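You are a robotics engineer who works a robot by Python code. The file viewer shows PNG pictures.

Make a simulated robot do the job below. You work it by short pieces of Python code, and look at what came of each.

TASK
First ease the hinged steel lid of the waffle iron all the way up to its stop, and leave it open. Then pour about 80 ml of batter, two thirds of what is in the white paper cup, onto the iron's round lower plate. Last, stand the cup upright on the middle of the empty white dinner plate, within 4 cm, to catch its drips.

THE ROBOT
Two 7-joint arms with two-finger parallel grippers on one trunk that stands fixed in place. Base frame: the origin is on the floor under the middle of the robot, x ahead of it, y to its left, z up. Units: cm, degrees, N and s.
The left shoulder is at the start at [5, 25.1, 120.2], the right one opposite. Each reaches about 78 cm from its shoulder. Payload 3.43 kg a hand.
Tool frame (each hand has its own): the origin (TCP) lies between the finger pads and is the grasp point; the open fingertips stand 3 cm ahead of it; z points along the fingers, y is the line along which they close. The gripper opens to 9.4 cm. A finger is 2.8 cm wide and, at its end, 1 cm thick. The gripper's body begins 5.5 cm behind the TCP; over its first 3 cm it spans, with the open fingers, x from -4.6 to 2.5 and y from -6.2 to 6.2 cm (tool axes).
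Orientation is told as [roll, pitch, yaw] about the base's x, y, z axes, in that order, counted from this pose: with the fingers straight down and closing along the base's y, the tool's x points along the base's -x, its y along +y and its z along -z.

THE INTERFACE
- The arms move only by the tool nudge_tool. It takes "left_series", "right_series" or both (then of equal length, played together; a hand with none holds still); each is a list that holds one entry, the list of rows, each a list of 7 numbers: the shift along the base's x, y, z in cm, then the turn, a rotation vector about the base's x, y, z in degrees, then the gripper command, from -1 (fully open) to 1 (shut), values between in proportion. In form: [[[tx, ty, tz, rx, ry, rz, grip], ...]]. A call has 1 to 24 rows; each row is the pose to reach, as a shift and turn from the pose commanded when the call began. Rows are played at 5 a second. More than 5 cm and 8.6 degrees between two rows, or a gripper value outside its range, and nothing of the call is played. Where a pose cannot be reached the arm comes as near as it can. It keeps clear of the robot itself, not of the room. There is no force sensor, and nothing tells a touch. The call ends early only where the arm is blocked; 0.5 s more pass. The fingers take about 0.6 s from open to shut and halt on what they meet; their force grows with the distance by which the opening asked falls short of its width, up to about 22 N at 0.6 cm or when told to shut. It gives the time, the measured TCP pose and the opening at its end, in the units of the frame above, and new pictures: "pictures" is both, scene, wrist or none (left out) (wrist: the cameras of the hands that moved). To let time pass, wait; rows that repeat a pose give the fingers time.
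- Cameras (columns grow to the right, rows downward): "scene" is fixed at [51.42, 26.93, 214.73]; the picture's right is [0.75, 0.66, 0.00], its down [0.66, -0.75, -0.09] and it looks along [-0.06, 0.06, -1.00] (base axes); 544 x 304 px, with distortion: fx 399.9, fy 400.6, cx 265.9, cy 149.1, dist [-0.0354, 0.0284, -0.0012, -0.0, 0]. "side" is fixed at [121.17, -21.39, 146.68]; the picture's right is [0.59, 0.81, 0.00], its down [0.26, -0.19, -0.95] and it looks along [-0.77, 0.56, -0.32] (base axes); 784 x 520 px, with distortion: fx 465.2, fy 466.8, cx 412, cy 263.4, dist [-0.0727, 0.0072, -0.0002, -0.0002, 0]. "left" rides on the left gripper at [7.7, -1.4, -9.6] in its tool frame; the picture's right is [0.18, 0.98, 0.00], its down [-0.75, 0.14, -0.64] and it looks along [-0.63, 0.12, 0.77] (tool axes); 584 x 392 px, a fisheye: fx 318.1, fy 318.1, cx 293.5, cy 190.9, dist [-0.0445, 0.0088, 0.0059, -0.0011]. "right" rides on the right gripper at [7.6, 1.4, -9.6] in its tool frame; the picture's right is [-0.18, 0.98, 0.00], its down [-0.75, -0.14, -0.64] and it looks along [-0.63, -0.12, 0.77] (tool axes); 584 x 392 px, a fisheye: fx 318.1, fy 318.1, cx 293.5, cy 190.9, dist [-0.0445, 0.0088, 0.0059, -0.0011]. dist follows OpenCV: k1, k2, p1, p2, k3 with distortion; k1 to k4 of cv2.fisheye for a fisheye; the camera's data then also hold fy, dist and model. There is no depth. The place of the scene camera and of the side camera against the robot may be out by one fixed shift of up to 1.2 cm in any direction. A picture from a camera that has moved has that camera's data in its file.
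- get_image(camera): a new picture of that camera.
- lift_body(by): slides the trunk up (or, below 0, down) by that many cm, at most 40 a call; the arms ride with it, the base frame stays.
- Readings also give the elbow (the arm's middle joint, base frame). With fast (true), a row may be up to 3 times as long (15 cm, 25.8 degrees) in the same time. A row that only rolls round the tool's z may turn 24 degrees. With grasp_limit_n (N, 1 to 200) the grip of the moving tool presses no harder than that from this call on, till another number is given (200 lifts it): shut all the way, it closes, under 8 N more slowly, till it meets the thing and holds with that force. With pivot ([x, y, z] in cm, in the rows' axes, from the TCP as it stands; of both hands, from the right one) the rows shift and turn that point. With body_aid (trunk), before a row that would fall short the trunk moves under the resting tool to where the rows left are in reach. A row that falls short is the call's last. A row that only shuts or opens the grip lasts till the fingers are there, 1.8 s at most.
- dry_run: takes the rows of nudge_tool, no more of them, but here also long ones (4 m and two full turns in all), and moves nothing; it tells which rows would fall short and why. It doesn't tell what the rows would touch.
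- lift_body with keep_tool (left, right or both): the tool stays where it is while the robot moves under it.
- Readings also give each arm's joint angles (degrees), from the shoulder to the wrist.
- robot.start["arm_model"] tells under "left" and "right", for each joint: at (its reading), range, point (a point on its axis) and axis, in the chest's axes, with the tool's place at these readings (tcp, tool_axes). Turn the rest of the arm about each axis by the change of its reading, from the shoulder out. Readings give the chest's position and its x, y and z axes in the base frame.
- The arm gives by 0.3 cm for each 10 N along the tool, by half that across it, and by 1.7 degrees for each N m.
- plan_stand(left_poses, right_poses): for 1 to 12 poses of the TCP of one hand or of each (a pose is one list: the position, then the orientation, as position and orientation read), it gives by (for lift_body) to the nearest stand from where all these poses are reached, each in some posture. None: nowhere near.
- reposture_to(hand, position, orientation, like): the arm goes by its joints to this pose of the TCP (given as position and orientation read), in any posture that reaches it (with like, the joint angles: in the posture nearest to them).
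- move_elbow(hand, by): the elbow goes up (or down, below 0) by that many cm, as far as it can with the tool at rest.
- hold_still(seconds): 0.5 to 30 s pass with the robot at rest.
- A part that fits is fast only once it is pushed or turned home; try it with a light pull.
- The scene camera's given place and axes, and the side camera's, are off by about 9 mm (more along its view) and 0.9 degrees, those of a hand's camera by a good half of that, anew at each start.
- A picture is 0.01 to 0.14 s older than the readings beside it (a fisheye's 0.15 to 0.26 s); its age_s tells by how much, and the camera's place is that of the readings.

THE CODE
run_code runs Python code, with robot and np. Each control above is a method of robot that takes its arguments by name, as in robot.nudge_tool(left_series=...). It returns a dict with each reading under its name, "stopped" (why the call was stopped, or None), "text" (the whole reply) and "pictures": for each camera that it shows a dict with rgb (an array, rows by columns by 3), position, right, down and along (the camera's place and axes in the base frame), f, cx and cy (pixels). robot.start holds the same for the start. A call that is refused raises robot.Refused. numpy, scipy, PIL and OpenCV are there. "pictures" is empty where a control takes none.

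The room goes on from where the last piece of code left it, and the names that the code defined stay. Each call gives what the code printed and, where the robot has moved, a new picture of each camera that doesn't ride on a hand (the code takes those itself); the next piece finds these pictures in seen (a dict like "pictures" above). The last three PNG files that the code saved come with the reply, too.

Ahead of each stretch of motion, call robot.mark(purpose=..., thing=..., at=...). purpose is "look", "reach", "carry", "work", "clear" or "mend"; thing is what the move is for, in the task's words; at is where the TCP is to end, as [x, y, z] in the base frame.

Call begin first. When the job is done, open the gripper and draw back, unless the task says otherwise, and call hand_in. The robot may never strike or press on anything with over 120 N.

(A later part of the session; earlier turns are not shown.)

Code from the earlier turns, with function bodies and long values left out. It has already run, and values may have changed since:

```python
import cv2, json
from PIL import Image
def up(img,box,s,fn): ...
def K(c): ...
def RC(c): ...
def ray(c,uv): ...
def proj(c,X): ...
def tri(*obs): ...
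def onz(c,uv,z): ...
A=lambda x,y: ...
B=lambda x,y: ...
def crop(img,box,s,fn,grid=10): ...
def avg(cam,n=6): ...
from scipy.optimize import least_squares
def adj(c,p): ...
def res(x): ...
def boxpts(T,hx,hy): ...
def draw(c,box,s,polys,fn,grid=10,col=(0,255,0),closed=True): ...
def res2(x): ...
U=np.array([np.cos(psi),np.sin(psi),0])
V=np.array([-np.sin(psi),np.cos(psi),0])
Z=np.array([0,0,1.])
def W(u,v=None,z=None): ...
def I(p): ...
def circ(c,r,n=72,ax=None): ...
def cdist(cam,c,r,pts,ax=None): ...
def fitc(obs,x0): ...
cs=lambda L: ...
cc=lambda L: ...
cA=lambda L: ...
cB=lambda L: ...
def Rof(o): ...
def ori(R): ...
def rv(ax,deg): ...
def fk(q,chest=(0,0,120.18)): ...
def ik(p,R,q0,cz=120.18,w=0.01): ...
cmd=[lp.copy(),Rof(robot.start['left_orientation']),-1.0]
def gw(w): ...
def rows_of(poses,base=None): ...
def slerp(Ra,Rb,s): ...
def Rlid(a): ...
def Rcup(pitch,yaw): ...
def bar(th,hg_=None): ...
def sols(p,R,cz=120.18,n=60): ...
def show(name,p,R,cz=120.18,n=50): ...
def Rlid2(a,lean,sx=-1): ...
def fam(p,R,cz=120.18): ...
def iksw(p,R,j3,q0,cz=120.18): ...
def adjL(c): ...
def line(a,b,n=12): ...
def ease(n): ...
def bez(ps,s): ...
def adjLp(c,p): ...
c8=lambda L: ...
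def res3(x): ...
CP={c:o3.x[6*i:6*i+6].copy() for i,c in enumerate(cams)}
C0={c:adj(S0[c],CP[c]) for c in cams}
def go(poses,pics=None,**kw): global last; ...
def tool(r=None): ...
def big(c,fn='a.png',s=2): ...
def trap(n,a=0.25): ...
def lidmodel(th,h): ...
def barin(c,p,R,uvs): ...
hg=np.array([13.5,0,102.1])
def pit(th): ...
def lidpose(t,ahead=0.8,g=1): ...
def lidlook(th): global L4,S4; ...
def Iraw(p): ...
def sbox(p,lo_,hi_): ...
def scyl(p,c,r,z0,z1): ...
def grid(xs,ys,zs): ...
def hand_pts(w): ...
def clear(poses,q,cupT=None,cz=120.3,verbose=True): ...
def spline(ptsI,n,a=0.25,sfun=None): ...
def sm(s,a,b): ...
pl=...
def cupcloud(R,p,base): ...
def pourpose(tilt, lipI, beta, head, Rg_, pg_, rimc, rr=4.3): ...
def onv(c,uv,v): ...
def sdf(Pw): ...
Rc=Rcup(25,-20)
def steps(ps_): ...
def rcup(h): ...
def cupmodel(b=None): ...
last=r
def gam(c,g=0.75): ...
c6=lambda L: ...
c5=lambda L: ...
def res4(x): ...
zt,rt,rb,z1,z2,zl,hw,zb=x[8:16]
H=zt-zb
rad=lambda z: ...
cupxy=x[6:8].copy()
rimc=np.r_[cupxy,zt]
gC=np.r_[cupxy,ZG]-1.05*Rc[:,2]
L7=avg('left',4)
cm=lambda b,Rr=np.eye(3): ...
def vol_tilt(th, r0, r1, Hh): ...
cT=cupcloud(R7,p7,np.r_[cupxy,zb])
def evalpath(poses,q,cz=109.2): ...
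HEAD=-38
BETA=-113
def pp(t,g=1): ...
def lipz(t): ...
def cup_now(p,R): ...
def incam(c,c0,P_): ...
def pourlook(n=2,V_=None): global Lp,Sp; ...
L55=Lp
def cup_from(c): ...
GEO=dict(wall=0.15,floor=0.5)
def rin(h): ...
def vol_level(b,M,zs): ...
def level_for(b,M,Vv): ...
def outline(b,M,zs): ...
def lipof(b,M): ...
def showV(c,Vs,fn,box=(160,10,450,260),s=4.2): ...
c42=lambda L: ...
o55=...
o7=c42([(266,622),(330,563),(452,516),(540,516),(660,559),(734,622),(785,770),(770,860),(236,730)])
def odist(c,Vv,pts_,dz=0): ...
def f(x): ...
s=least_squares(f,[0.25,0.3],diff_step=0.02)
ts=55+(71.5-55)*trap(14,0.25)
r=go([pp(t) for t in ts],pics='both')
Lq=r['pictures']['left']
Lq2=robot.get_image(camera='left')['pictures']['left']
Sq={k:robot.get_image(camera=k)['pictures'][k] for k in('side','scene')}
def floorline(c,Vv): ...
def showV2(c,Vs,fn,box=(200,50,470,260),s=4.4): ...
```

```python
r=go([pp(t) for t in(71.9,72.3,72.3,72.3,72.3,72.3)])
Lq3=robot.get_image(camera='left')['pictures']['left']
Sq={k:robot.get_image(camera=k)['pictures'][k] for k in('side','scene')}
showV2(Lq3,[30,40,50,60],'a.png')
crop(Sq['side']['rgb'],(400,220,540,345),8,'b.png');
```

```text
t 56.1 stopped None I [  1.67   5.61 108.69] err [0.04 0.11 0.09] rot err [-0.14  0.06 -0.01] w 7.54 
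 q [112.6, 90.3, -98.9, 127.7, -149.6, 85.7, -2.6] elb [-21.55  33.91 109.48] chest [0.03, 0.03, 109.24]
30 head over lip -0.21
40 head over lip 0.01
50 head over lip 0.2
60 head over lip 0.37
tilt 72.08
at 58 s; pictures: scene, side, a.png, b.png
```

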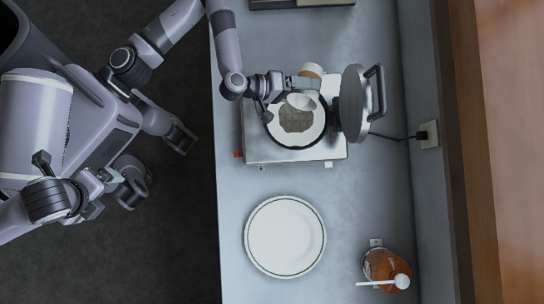

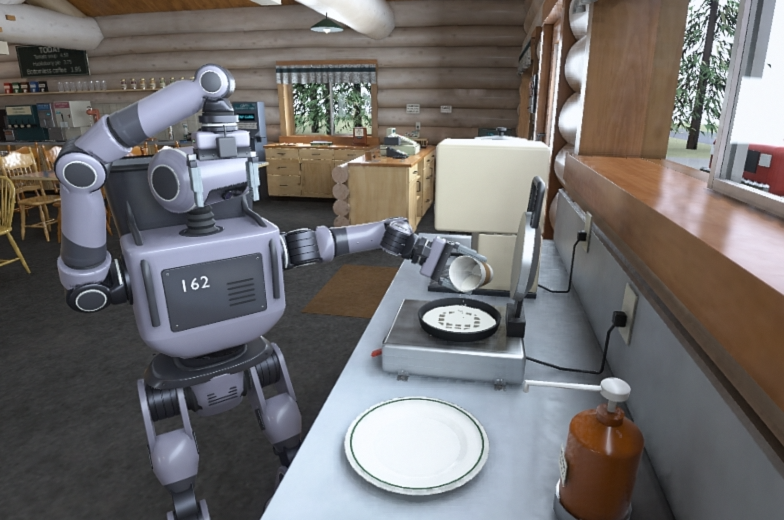

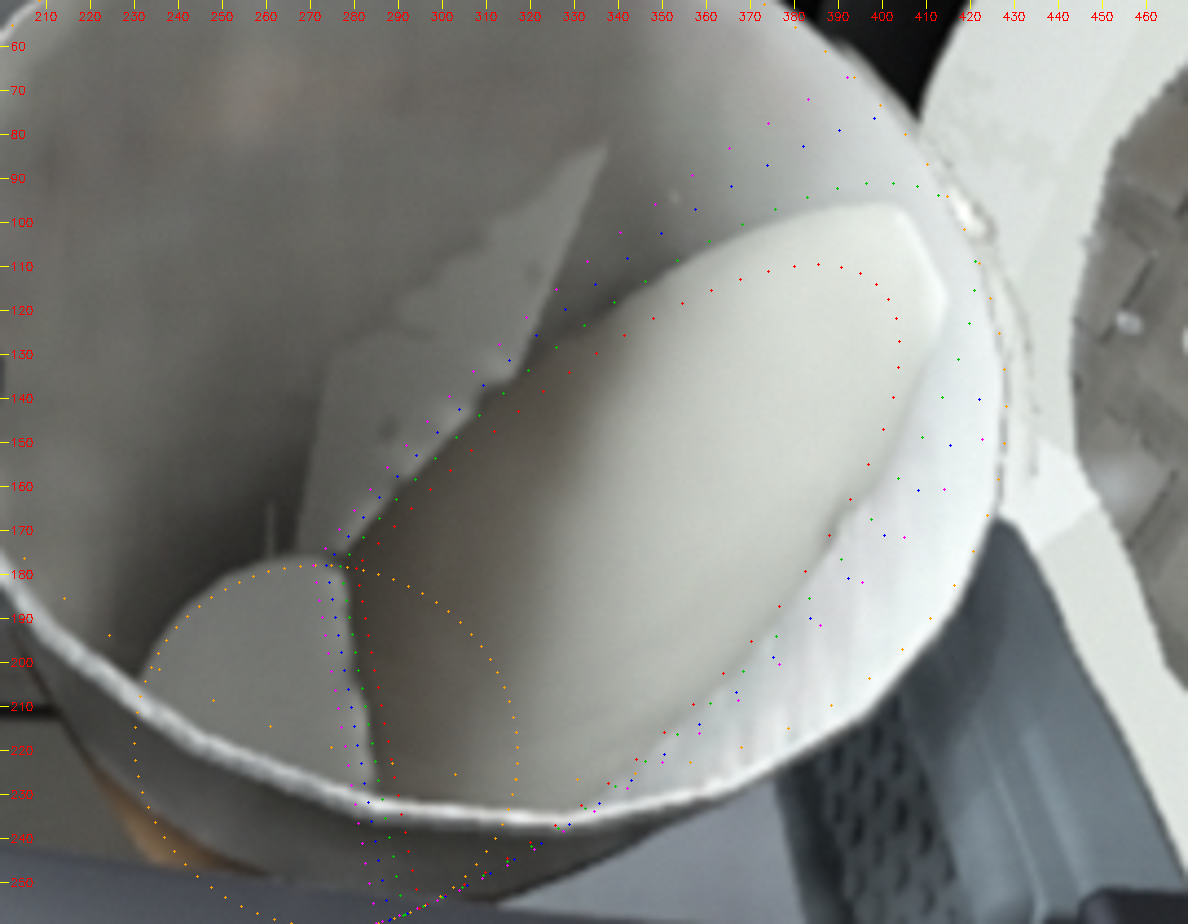

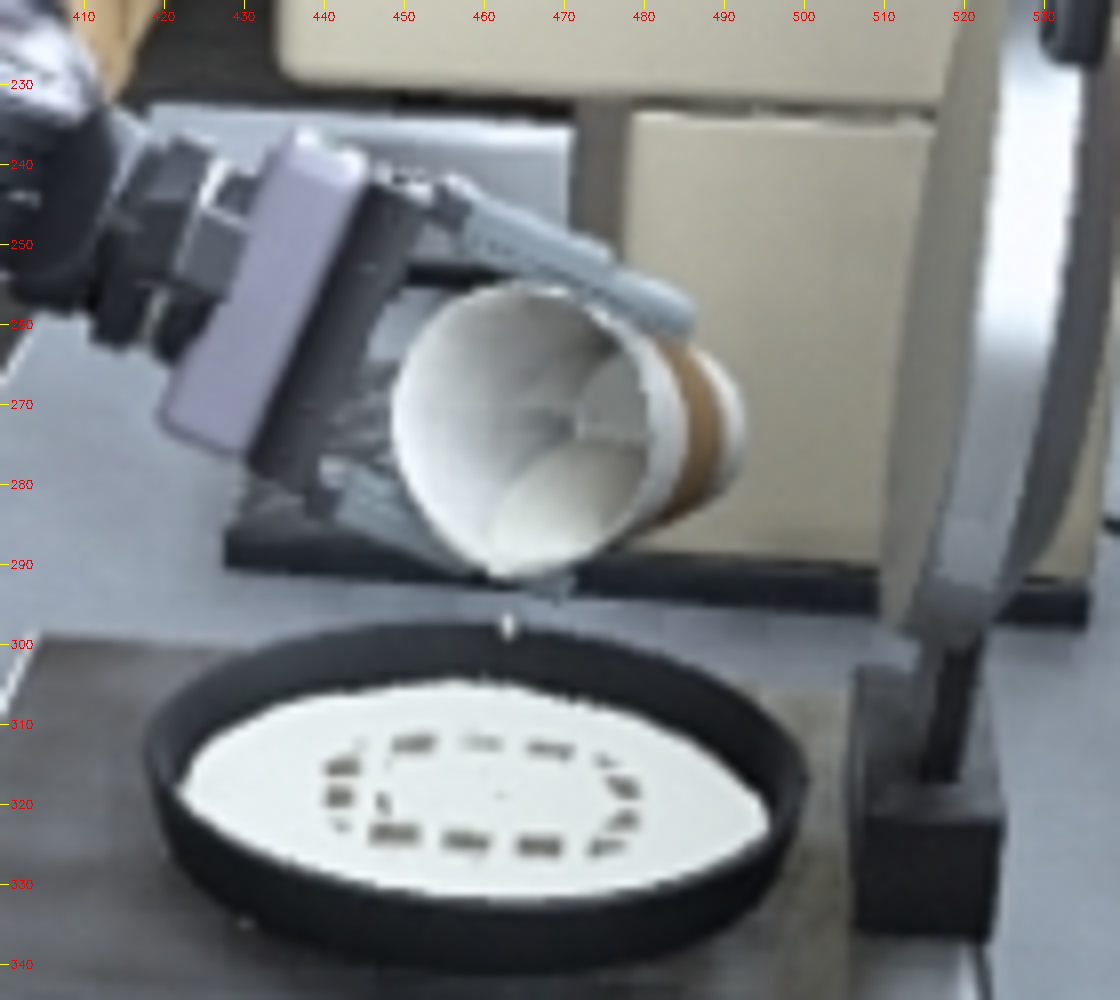

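```python
def pb(t):
    d_=rv(Z,BETA)@U;l=np.array([0.3,0.0])-np.interp(t,[0,45],[-2.5,1.0])*np.array([d_@U,d_@V])
    z=np.interp(t,[0,20,35,50,60,72.3],[114.2,112.8,110.9,108.4,106.8,105.29])
    return (*pourpose(t,[l[0],l[1],z],BETA,HEAD,Rc,gC,rimc),1)
back=[pb(t) for t in 72.3*(1-trap(15,0.3))]
q=clear(back,np.array(last['left_joint angles']),cT,cz=109.2);print(steps(back))
d=robot.dry_run(left_series=[rows_of(back)]);print(d['text'])
if 'every row' in d['text']:
    r=go(back)
    L9=avg('left',3)
    showV(L9,[30,40,50],'a.png',box=(190,110,390,260),s=6);big(L9,'b.png')
```

```text
[  1.6   5.5 108.6] [ 113.   90.  -99.  128. -150.   86.   -3.] e0.0 elb [-21.  34. 110.] {'tray': 2.7, 'lid': 4.8}
[  1.7   5.6 108.7] [ 113.   91.  -99.  127. -148.   85.   -2.] e0.0 elb [-22.  34. 110.] {'tray': 2.8, 'lid': 4.8}
[  1.8   5.8 108.8] [ 114.   92.  -98.  127. -146.   83.   -0.] e0.0 elb [-22.  35. 109.] {'tray': 2.9, 'lid': 4.7}
[  1.9   6.  109. ] [ 115.   93.  -97.  126. -142.   81.    2.] e0.0 elb [-22.  35. 109.] {'tray': 3.1, 'lid': 4.6}
[  2.    6.3 109.5] [ 116.   95.  -96.  125. -137.   79.    4.] e0.0 elb [-23.  36. 109.] {'tray': 2.8, 'lid': 4.6}
[  2.    6.4 110. ] [ 118.   96.  -95.  124. -133.   76.    6.] e0.0 elb [-23.  36. 109.] {'tray': 2.5, 'lid': 4.6}
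[  1.9   6.1 110.4] [ 119.   96.  -94.  123. -129.   74.    9.] e0.0 elb [-23.  36. 108.] {'tray': 2.6, 'lid': 4.8}
[  1.7   5.6 110.8] [ 120.   97.  -94.  122. -125.   72.   13.] e0.0 elb [-23.  36. 108.] {'tray': 2.7, 'lid': 4.9}
[  1.4   5.  111. ] [ 120.   97.  -94.  122. -122.   70.   17.] e0.0 elb [-24.  36. 108.] {'tray': 2.8}
[  1.2   4.4 111.2] [ 121.   98.  -94.  121. -120.   67.   21.] e0.0 elb [-24.  36. 108.] {'tray': 2.9}
[  0.9   3.7 111. ] [ 121.   98.  -95.  121. -118.   63.   26.] e0.0 elb [-24.  37. 108.] {'tray': 2.9}
[  0.6   3.  110.9] [ 121.   99.  -96.  122. -117.   60.   31.] e0.0 elb [-24.  37. 108.] {'tray': 2.9}
[  0.4   2.5 110.9] [ 121.   99.  -97.  122. -116.   58.   34.] e0.0 elb [-24.  37. 108.] {'tray': 3.1}
[  0.3   2.3 110.8] [ 121.  100.  -97.  122. -116.   57.   35.] e0.0 elb [-24.  37. 107.] {'tray': 3.1}
[  0.2   2.2 110.8] [ 121.  100.  -97.  122. -116.   57.   35.] e0.0 elb [-24.  37. 107.] {'tray': 3.1}
(np.float64(0.79), np.float64(6.89))
every row is in reach
t 61.5 stopped None I [  0.23   2.25 110.81] err [-0.02  0.   -0.03] rot err [ 0.19  0.1  -0.24] w 7.54 
 q [118.3, 99.2, -93.9, 121.7, -115.1, 56.8, 35.1] elb [-24.23  36.85 107.77] chest [0.01, -0.04, 109.08]
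tilt 0.05
at 62 s; pictures: scene, side, a.png, b.png
```

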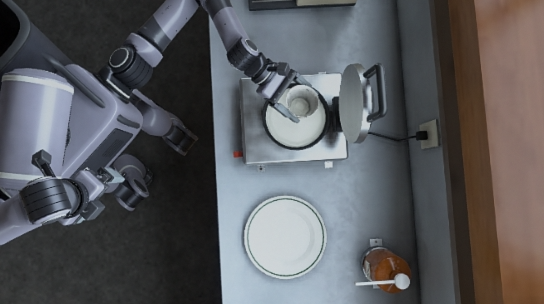

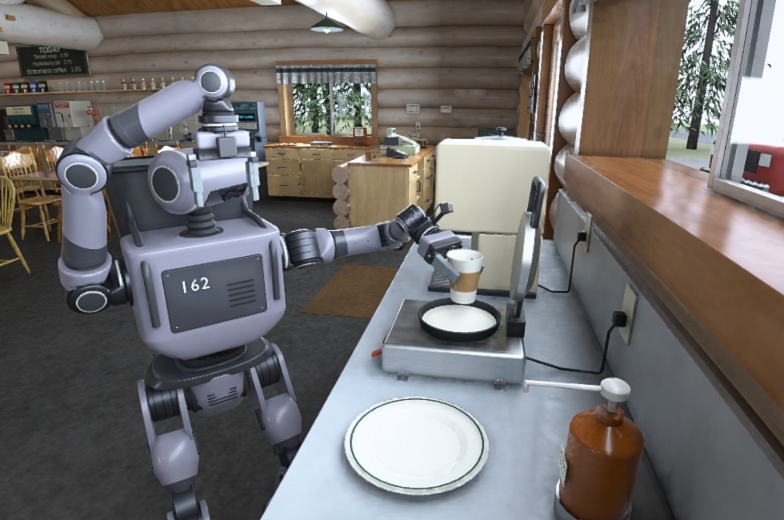

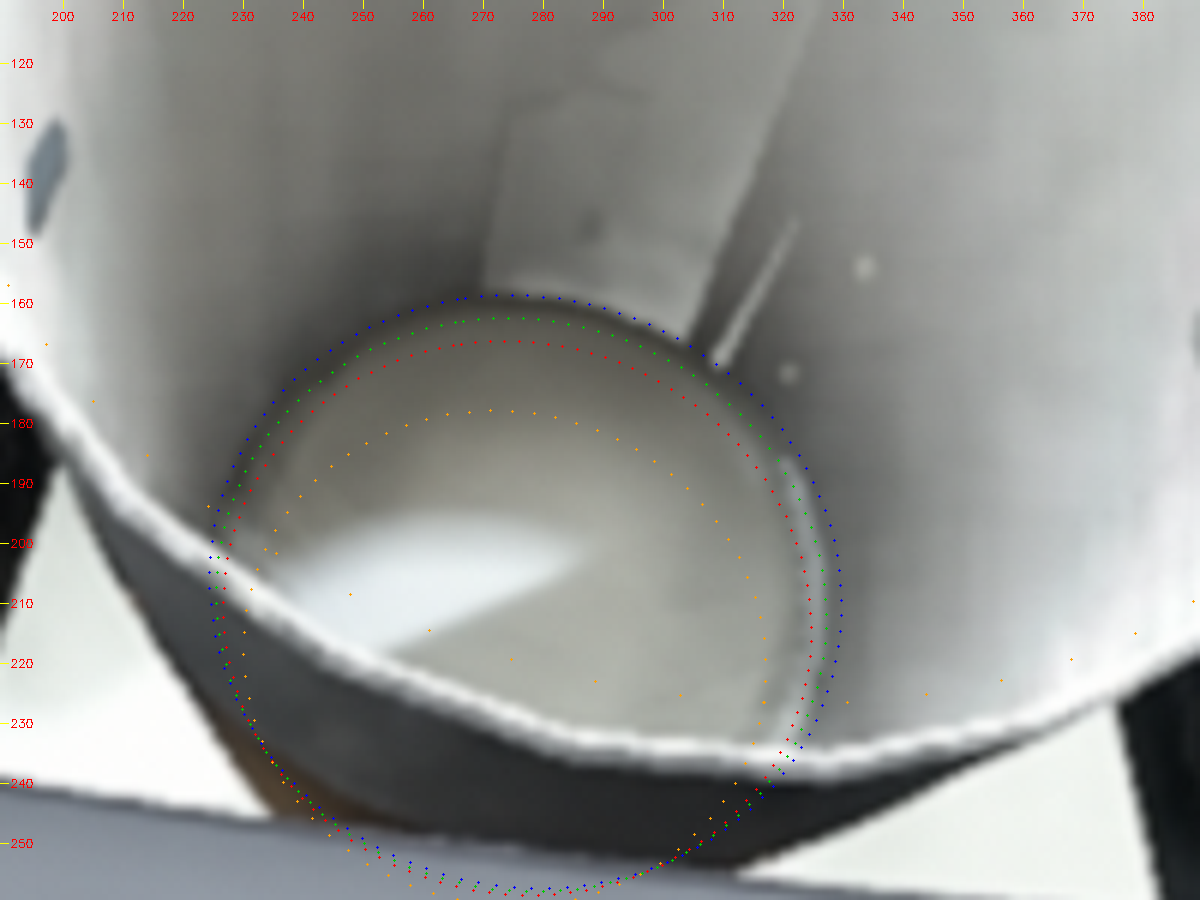

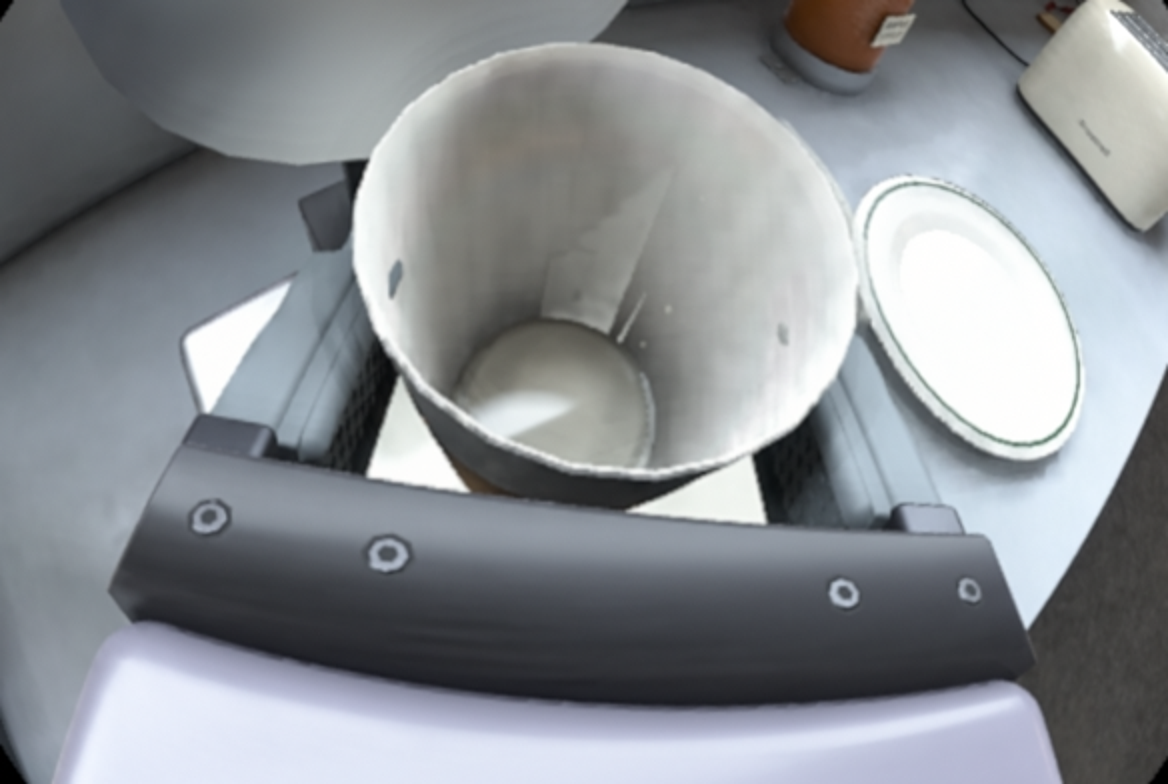

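```python
L9a=adjL(L9)
draw(L9a,(415,70,560,240),6,[circ(pl[:3],pl[3]),circ([pl[0],pl[1],90.5],7.8)],'a.png')
g=dict(C0['side']);g['rgb']=np.clip((C0['side']['rgb'].astype(float)-190)*4,0,255).astype(np.uint8)
draw(g,(335,385,500,505),7,[],'b.png')
g=dict(C0['scene']);g['rgb']=np.clip((C0['scene']['rgb'].astype(float)-170)*5,0,255).astype(np.uint8)
draw(g,(235,185,335,285),10,[circ([pl[0],pl[1],90.5],7.8)],'c.png')
HP=-66;Y=rv(Z,HP+20);Rp=Y@Rc
def place(zbot): return np.array([pl[0],pl[1],zbot])+Y@(gC-np.r_[cupxy,zb])
pA=place(91.3)
way=[Iraw(cmd[0]),[-1.5,-9,111],[-3.5,-22,109],Iraw(pA)+[0,2,4.5],Iraw(pA)]
ps,ss,kn=spline(way,24,0.3);R9=cmd[1].copy()
toP=[(p,slerp(R9,Rp,sm(s,-0.1,0.8)),1) for p,s in zip(ps,ss)]
q=clear(toP,np.array(last['left_joint angles']),cT,cz=109.1);print(steps(toP))
print(robot.dry_run(left_series=[rows_of(toP)])['text'])
```

```text
[  0.2   2.2 110.8] [ 118.  100.  -94.  121. -114.   56.   34.] e0.0 elb [-24.  37. 108.] {'tray': 3.1}
[  0.2   1.9 110.9] [ 118.   99.  -94.  121. -115.   56.   34.] e0.0 elb [-24.  37. 108.] {'tray': 3.2}
[  0.1   1.2 110.9] [ 118.   98.  -94.  121. -115.   56.   35.] e0.0 elb [-24.  37. 108.] {'tray': 3.2}
[ -0.1   0.  110.9] [ 118.   96.  -95.  121. -116.   56.   37.] e0.0 elb [-23.  36. 108.] {'tray': 3.2}
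[ -0.4  -1.6 111. ] [ 117.   94.  -95.  121. -117.   55.   39.] e0.0 elb [-22.  35. 109.] {'tray': 3.3}
[ -0.7  -3.7 111. ] [ 117.   90.  -96.  120. -117.   54.   40.] e0.0 elb [-21.  34. 110.] {'tray': 3.4}
[ -1.   -6.1 111.1] [ 116.   87.  -96.  119. -118.   53.   42.] e0.0 elb [-20.  33. 111.] {'tray': 3.4}
[ -1.4  -8.5 111. ] [ 115.   83.  -97.  117. -118.   51.   42.] e0.0 elb [-19.  31. 111.] {'tray': 3.3}
[ -1.8 -10.9 110.9] [ 115.   80.  -97.  116. -117.   49.   42.] e0.0 elb [-18.  30. 112.] {'tray': 3.2}
[ -2.2 -13.2 110.6] [ 113.   76.  -98.  113. -117.   47.   42.] e0.0 elb [-18.  28. 112.] {'tray': 3.2}
[ -2.5 -15.6 110.3] [ 112.   72.  -98.  111. -117.   45.   42.] e0.0 elb [-17.  27. 113.] {'tray': 4.5}
[ -2.9 -18.  109.9] [ 111.   69.  -98.  108. -116.   42.   41.] e0.0 elb [-16.  25. 113.] {}
[ -3.3 -20.5 109.4] [ 110.   65.  -99.  106. -116.   40.   41.] e0.0 elb [-16.  23. 114.] {}
[ -3.6 -23.  108.8] [ 108.   61.  -99.  103. -116.   38.   41.] e0.0 elb [-15.  21. 114.] {}
[ -4.  -25.4 108. ] [ 107.   57.  -99.   99. -117.   36.   41.] e0.0 elb [-15.  19. 114.] {}
[ -4.3 -27.8 107. ] [ 105.   52.  -99.   96. -118.   35.   42.] e0.0 elb [-14.  17. 114.] {}
[ -4.6 -30.  105.8] [ 103.   49.  -99.   93. -121.   33.   44.] e0.0 elb [-14.  14. 113.] {}
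[ -4.7 -31.7 104.3] [ 100.   46.  -99.   90. -124.   32.   47.] e0.0 elb [-14.  13. 113.] {}
[ -4.8 -32.9 102.6] [  98.   44.  -99.   88. -127.   31.   49.] e0.0 elb [-14.  12. 112.] {'top': 4.8}
[ -4.8 -33.6 101.1] [  96.   42.  -98.   87. -130.   31.   51.] e0.0 elb [-14.  11. 111.] {'top': 3.3}
[ -4.8 -34.  100. ] [  94.   41.  -98.   86. -132.   30.   52.] e0.0 elb [-14.  10. 110.] {'top': 2.2}
[ -4.8 -34.2  99.3] [  93.   41.  -98.   85. -134.   29.   53.] e0.0 elb [-14.  10. 110.] {'tray': 4.9, 'top': 1.5}
[ -4.8 -34.3  99. ] [  93.   41.  -98.   85. -134.   29.   53.] e0.0 elb [-14.  10. 110.] {'tray': 4.7, 'top': 1.3}
[ -4.8 -34.3  99. ] [  93.   41.  -98.   85. -134.   29.   53.] e0.0 elb [-14.  10. 110.] {'tray': 4.7, 'top': 1.2}
(np.float64(2.63), np.float64(2.77))
every row is in reach
at 62 s; pictures: scene, side, a.png, b.png, c.png
```

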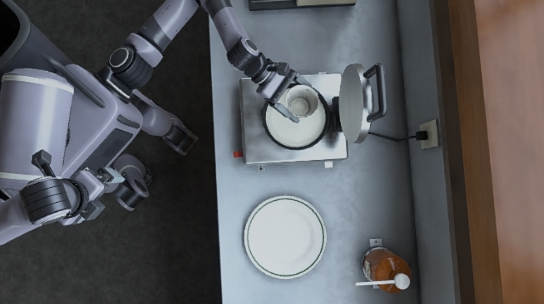

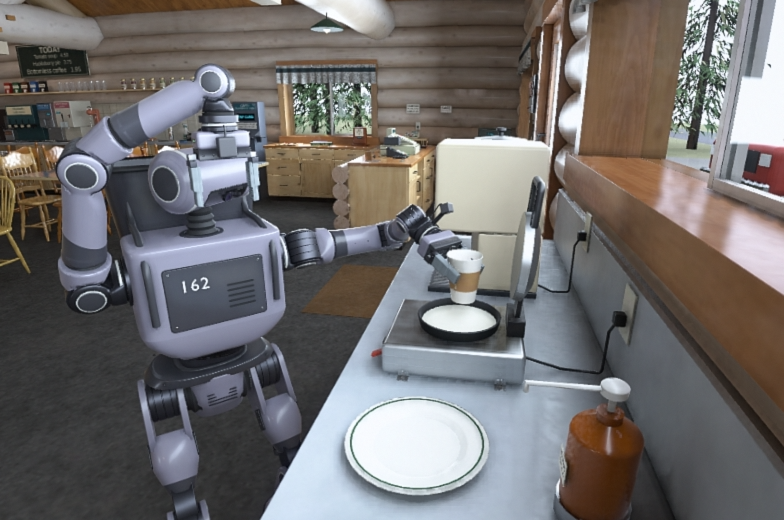

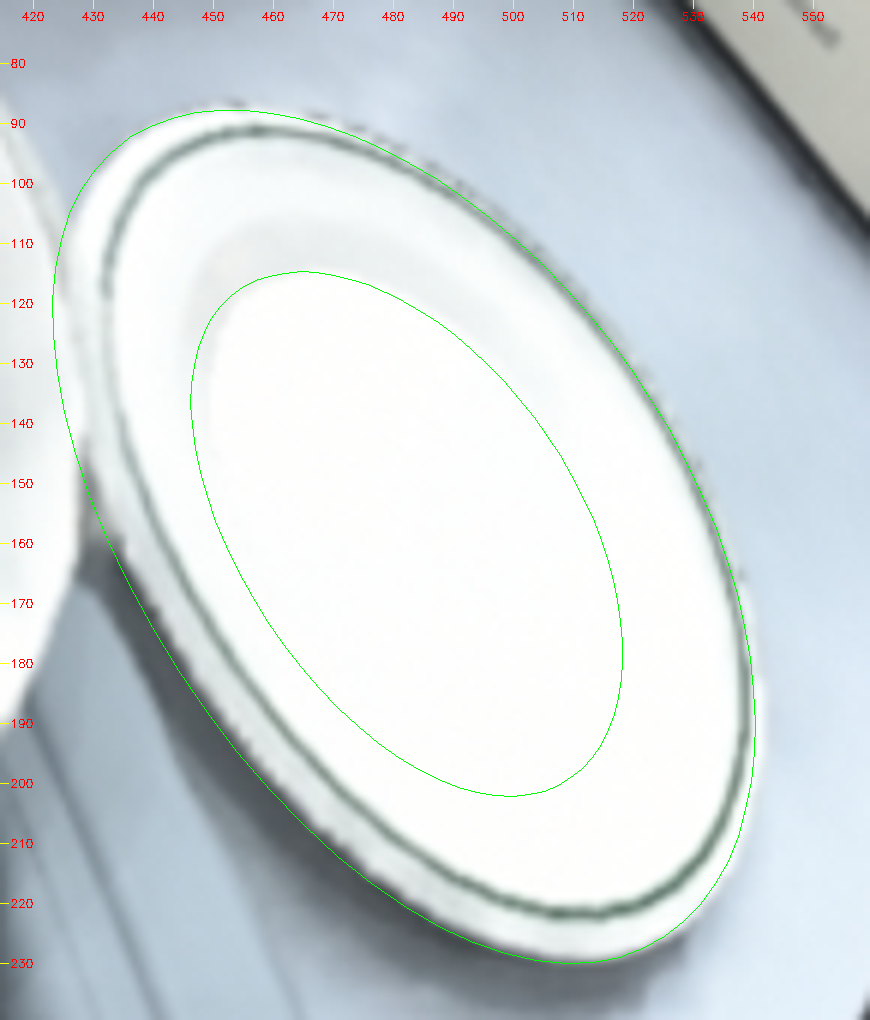

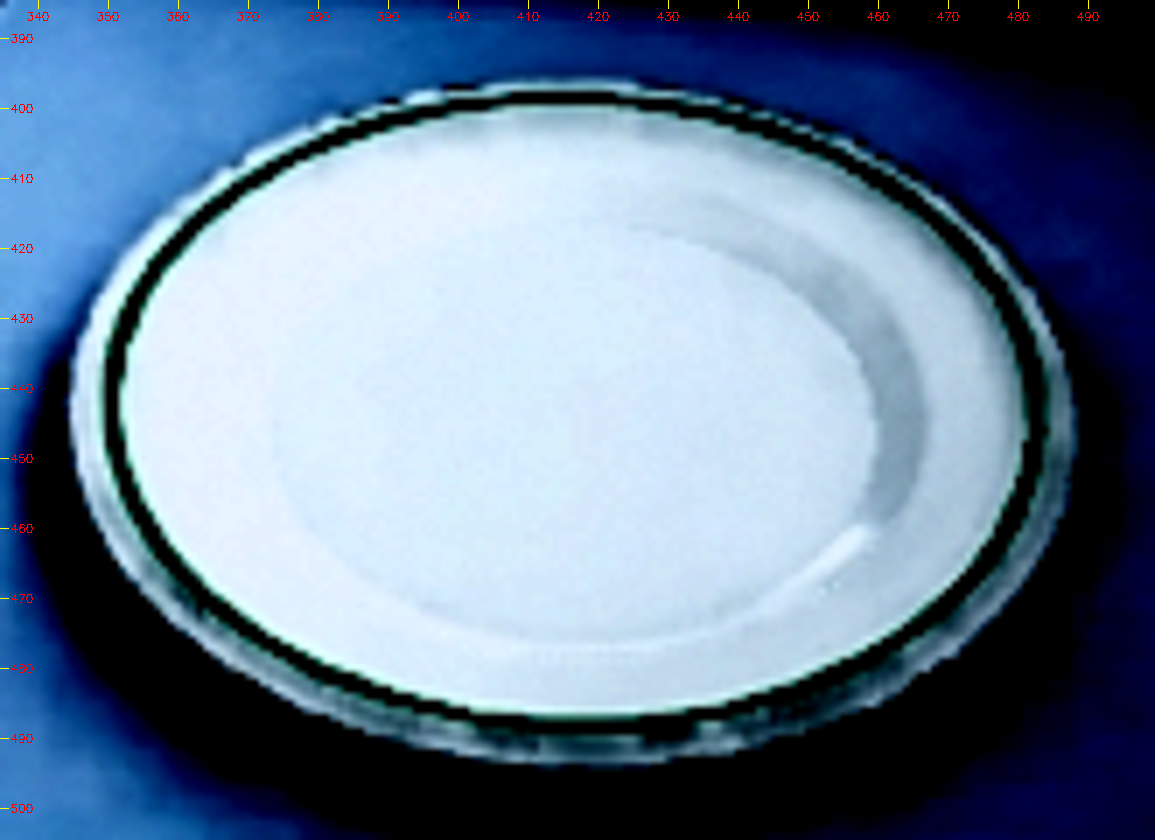

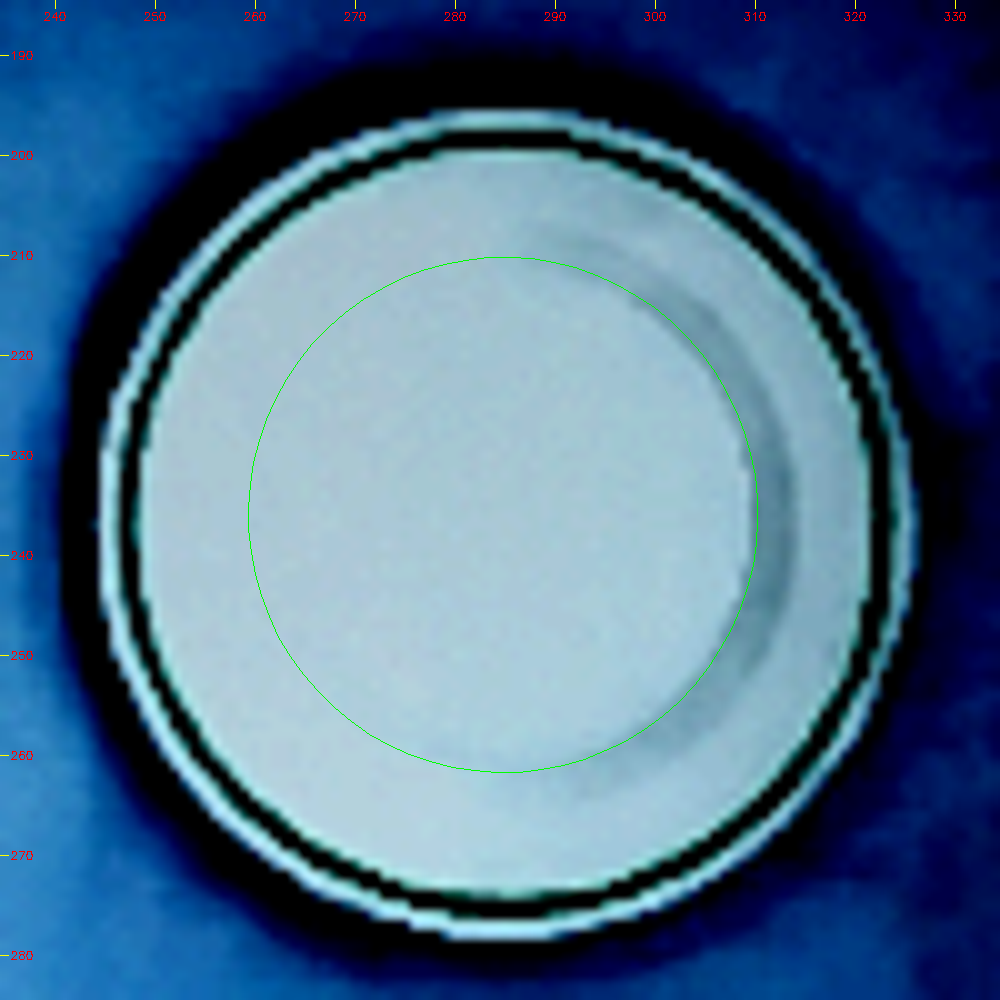

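```python
c7=lambda L:np.array([(335+x/7-.5,385+y/7-.5) for x,y in L])
ptsw=c7([(640,226),(700,241),(800,295),(860,375),(878,440),(865,510),(274,430),(300,525),(420,605),(580,643),(700,622)])
s=least_squares(lambda x:cdist(C0['side'],[pl[0],pl[1],x[0]],x[1],ptsw),[90.5,7.7],diff_step=1e-4);print(s.x,s.fun.round(1))
ptsg=c7([(111,410),(570,97),(1038,430),(580,726),(250,177),(900,200),(200,607),(930,635)])
ptss=np.array([(235+x/10-.5,185+y/10-.5) for x,y in[(128,525),(505,138),(882,520),(505,906)]])
xg,e=fitc([(C0['side'],ptsg),(C0['scene'],ptss)],[67.8,18.1,91.7,11.7]);print(xg,e)
s=least_squares(lambda x:cdist(C0['side'],[xg[0],xg[1],x[0]],x[1],ptsw),[90.5,7.7],diff_step=1e-4);print(s.x,s.fun.round(1))
```

```text
[90.6553792   7.60956629] [-0.3 -0.3 -0.   0.6 -0.1 -1.   0.9 -0.3  0.7 -0.4  0.1]
[67.87948297 18.14919228 91.83744043 11.5242471 ] 1.1752251318886673
[90.66877159  7.60763087] [-0.3 -0.3 -0.   0.6 -0.1 -1.   0.9 -0.3  0.7 -0.4  0.1]
at 62 s; pictures: none, as the robot has not moved
```

```python
pA=place(90.55)
way=[Iraw(cmd[0]),[-1.5,-9,111],[-3.5,-22,109],Iraw(pA)+[0,1.6,4.5],Iraw(pA)+[0,0.15,1.2],Iraw(pA)]
ps,ss,kn=spline(way,24,0.35)
toP=[(p,slerp(R9,Rp,sm(s,-0.1,0.8)),1) for p,s in zip(ps,ss)]
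print([I(p).tolist() for p in ps[-6:]],steps(toP))
robot.mark(purpose='carry',thing='white paper cup, to the middle of the white dinner plate',at=pA.round(1).tolist())
r=go(toP)
L10=avg('left',3);S10={k:avg(k,3) for k in('side','scene')}
b10,M10=cup_from(adjL(L10));print(I(b10),b10.round(2))
showV(L10,[40],'a.png')
draw(adj(S10['side'],CP['side']),(335,330,500,505),6,[circ([pl[0],pl[1],90.65],2.9),circ([pl[0],pl[1],101.7],4.35)],'b.png');
```

```text
[[-4.77, -33.49, 101.48], [-4.76, -34.03, 100.08], [-4.76, -34.24, 99.09], [-4.76, -34.3, 98.52], [-4.76, -34.32, 98.29], [-4.76, -34.33, 98.26]] (np.float64(2.81), np.float64(2.98))
t 66.8 stopped None I [ -4.87 -34.18  98.59] err [-0.11  0.14  0.33] rot err [-0.22 -0.24  0.05] w 7.51 
 q [93.9, 40.5, -101.4, 84.8, -136.9, 27.2, 57.3] elb [-14.27   9.72 110.49] chest [0.02, 0.04, 109.25]
[ -4.34 -35.35  90.71] [68.   18.07 90.71]
tilt 0.41
at 67 s; pictures: scene, side, a.png, b.png
```

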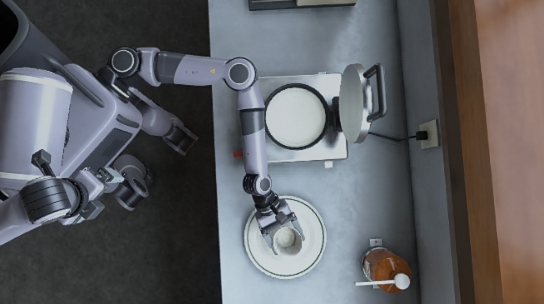

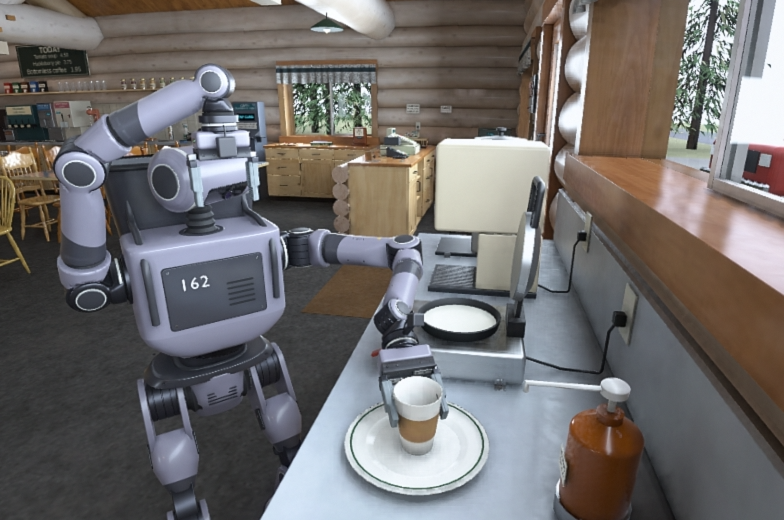

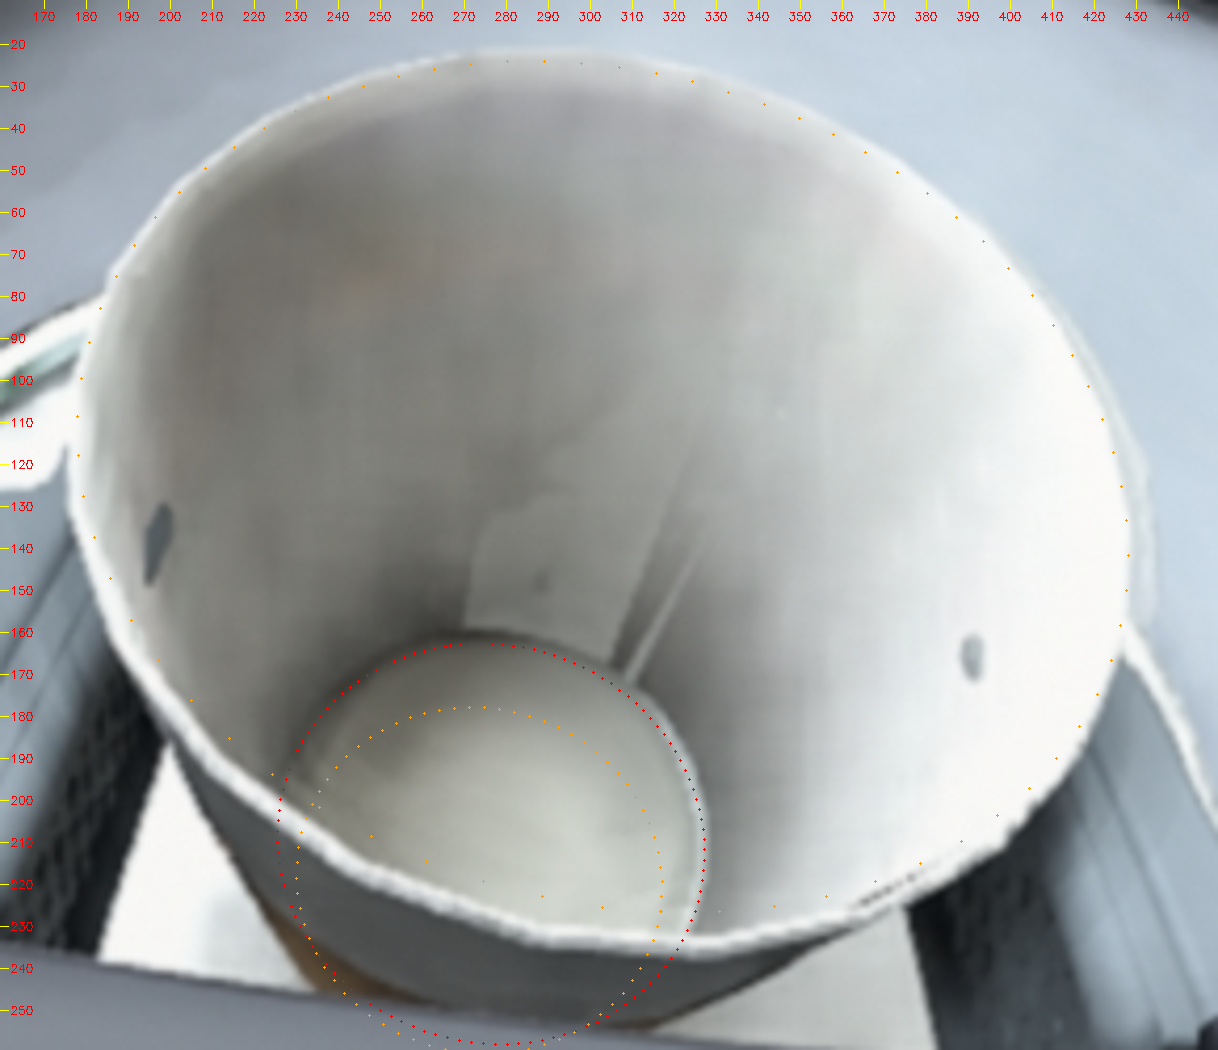

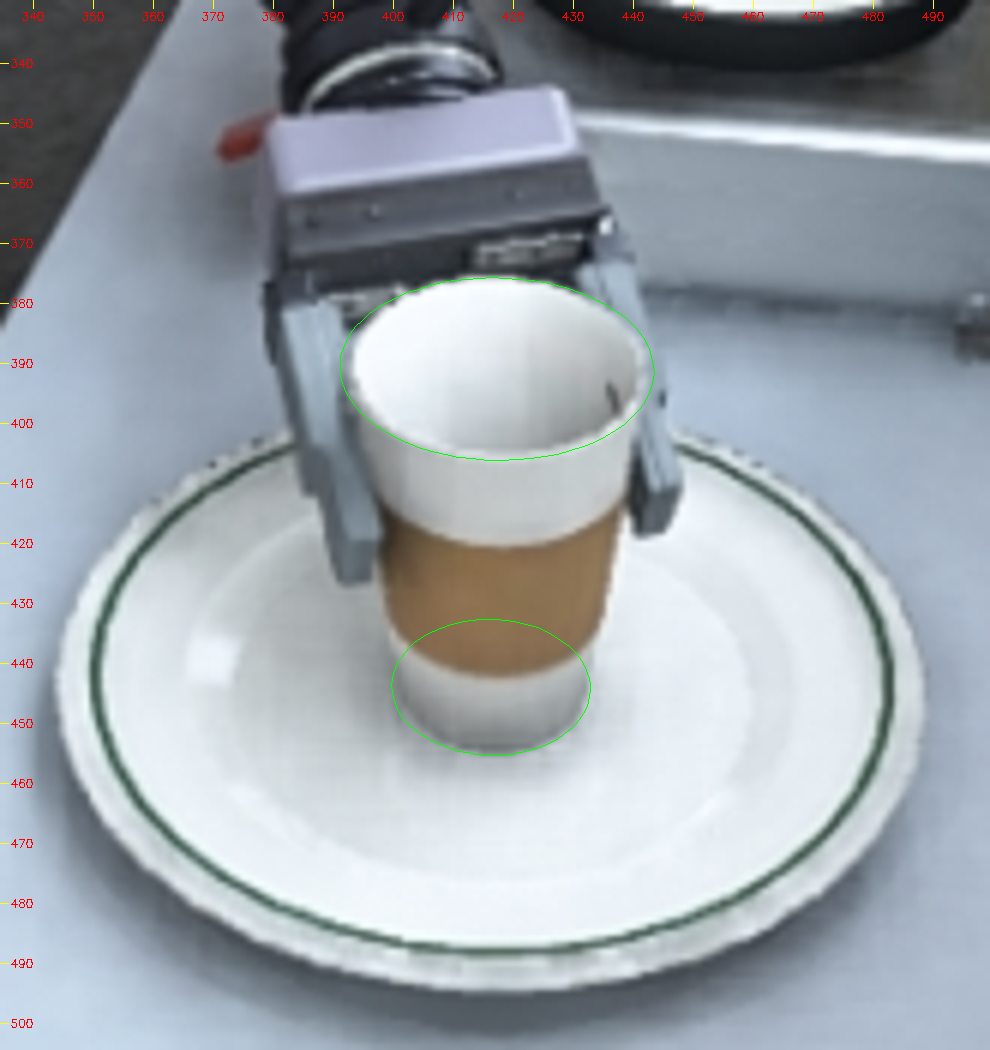

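```python
p0=cmd[0]+0.15*Z;hP=rv(Z,HP)@U
pEnd=p0-12*hP+11*Z
out=[(cmd[0].copy(),Rp,-1)]+[(bez([p0,p0-6*hP+1.5*Z,p0-9.5*hP+4*Z,pEnd],s),Rp,-1) for s in trap(10,0.35)]
clear(out,np.array(last['left_joint angles']),cz=109.2);print(steps(out))
d=robot.dry_run(left_series=[rows_of(out)]);print(d['text'])
if 'every row' in d['text']:
    robot.mark(purpose='clear',thing='white paper cup',at=pEnd.round(1).tolist())
    r=go(out)
    L11=avg('left',3);S11={k:avg(k,4) for k in('side','scene')};big(L11)
    draw(adj(S11['side'],CP['side']),(330,160,640,505),3.3,[circ([pl[0],pl[1],90.65],2.9),circ([pl[0],pl[1],101.7],4.35)]+lidmodel(95.2,hg)[:1],'b.png',closed=False)
    draw(adj(S11['scene'],CP['scene']),(215,50,420,290),4.6,[circ([pl[0],pl[1],101.7],4.35)],'c.png')
```

```text
[ -4.8 -34.3  98.3] [  94.   40. -102.   85. -136.   27.   57.] e0.0 elb [-14.  10. 110.] {'tray': 4.6}
[ -4.8 -34.2  98.5] [  94.   41. -102.   85. -136.   28.   57.] e0.0 elb [-14.  10. 111.] {'tray': 4.7}
[ -5.3 -33.2  98.8] [  95.   43. -101.   88. -137.   29.   58.] e0.0 elb [-14.  11. 111.] {'tray': 4.8}
[ -6.1 -31.4  99.4] [  95.   46. -101.   94. -138.   31.   59.] e0.0 elb [-14.  13. 111.] {}
[ -7.  -29.4 100.5] [  97.   50. -101.  100. -138.   33.   59.] e0.0 elb [-14.  15. 111.] {}
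[ -7.7 -27.6 101.8] [  99.   54. -100.  104. -136.   35.   58.] e0.0 elb [-14.  17. 112.] {}
[ -8.4 -26.1 103.6] [ 102.   56. -100.  108. -133.   37.   57.] e0.0 elb [-14.  18. 113.] {}
[ -9.  -24.8 105.8] [ 105.   59. -100.  111. -129.   39.   54.] e0.0 elb [-15.  20. 113.] {}
[ -9.4 -23.9 108. ] [ 108.   60.  -99.  112. -124.   41.   51.] e0.0 elb [-15.  21. 114.] {}
[ -9.6 -23.4 109.2] [ 110.   61.  -99.  113. -121.   42.   50.] e0.0 elb [-15.  21. 115.] {}
[ -9.6 -23.4 109.4] [ 110.   61.  -99.  113. -121.   42.   49.] e0.0 elb [-15.  21. 115.] {}
(np.float64(2.64), np.float64(0.0))
every row is in reach
t 69.7 stopped None I [ -9.75 -23.4  109.45] err [-0.11 -0.04  0.04] rot err [0.13 0.2  0.  ] w 9.43 
 q [110.5, 60.8, -98.9, 112.9, -121.3, 42.1, 49.9] elb [-15.18  21.1  114.74] chest [0.06, 0.04, 109.25]
at 70 s; pictures: scene, side, a.png, b.png, c.png
```

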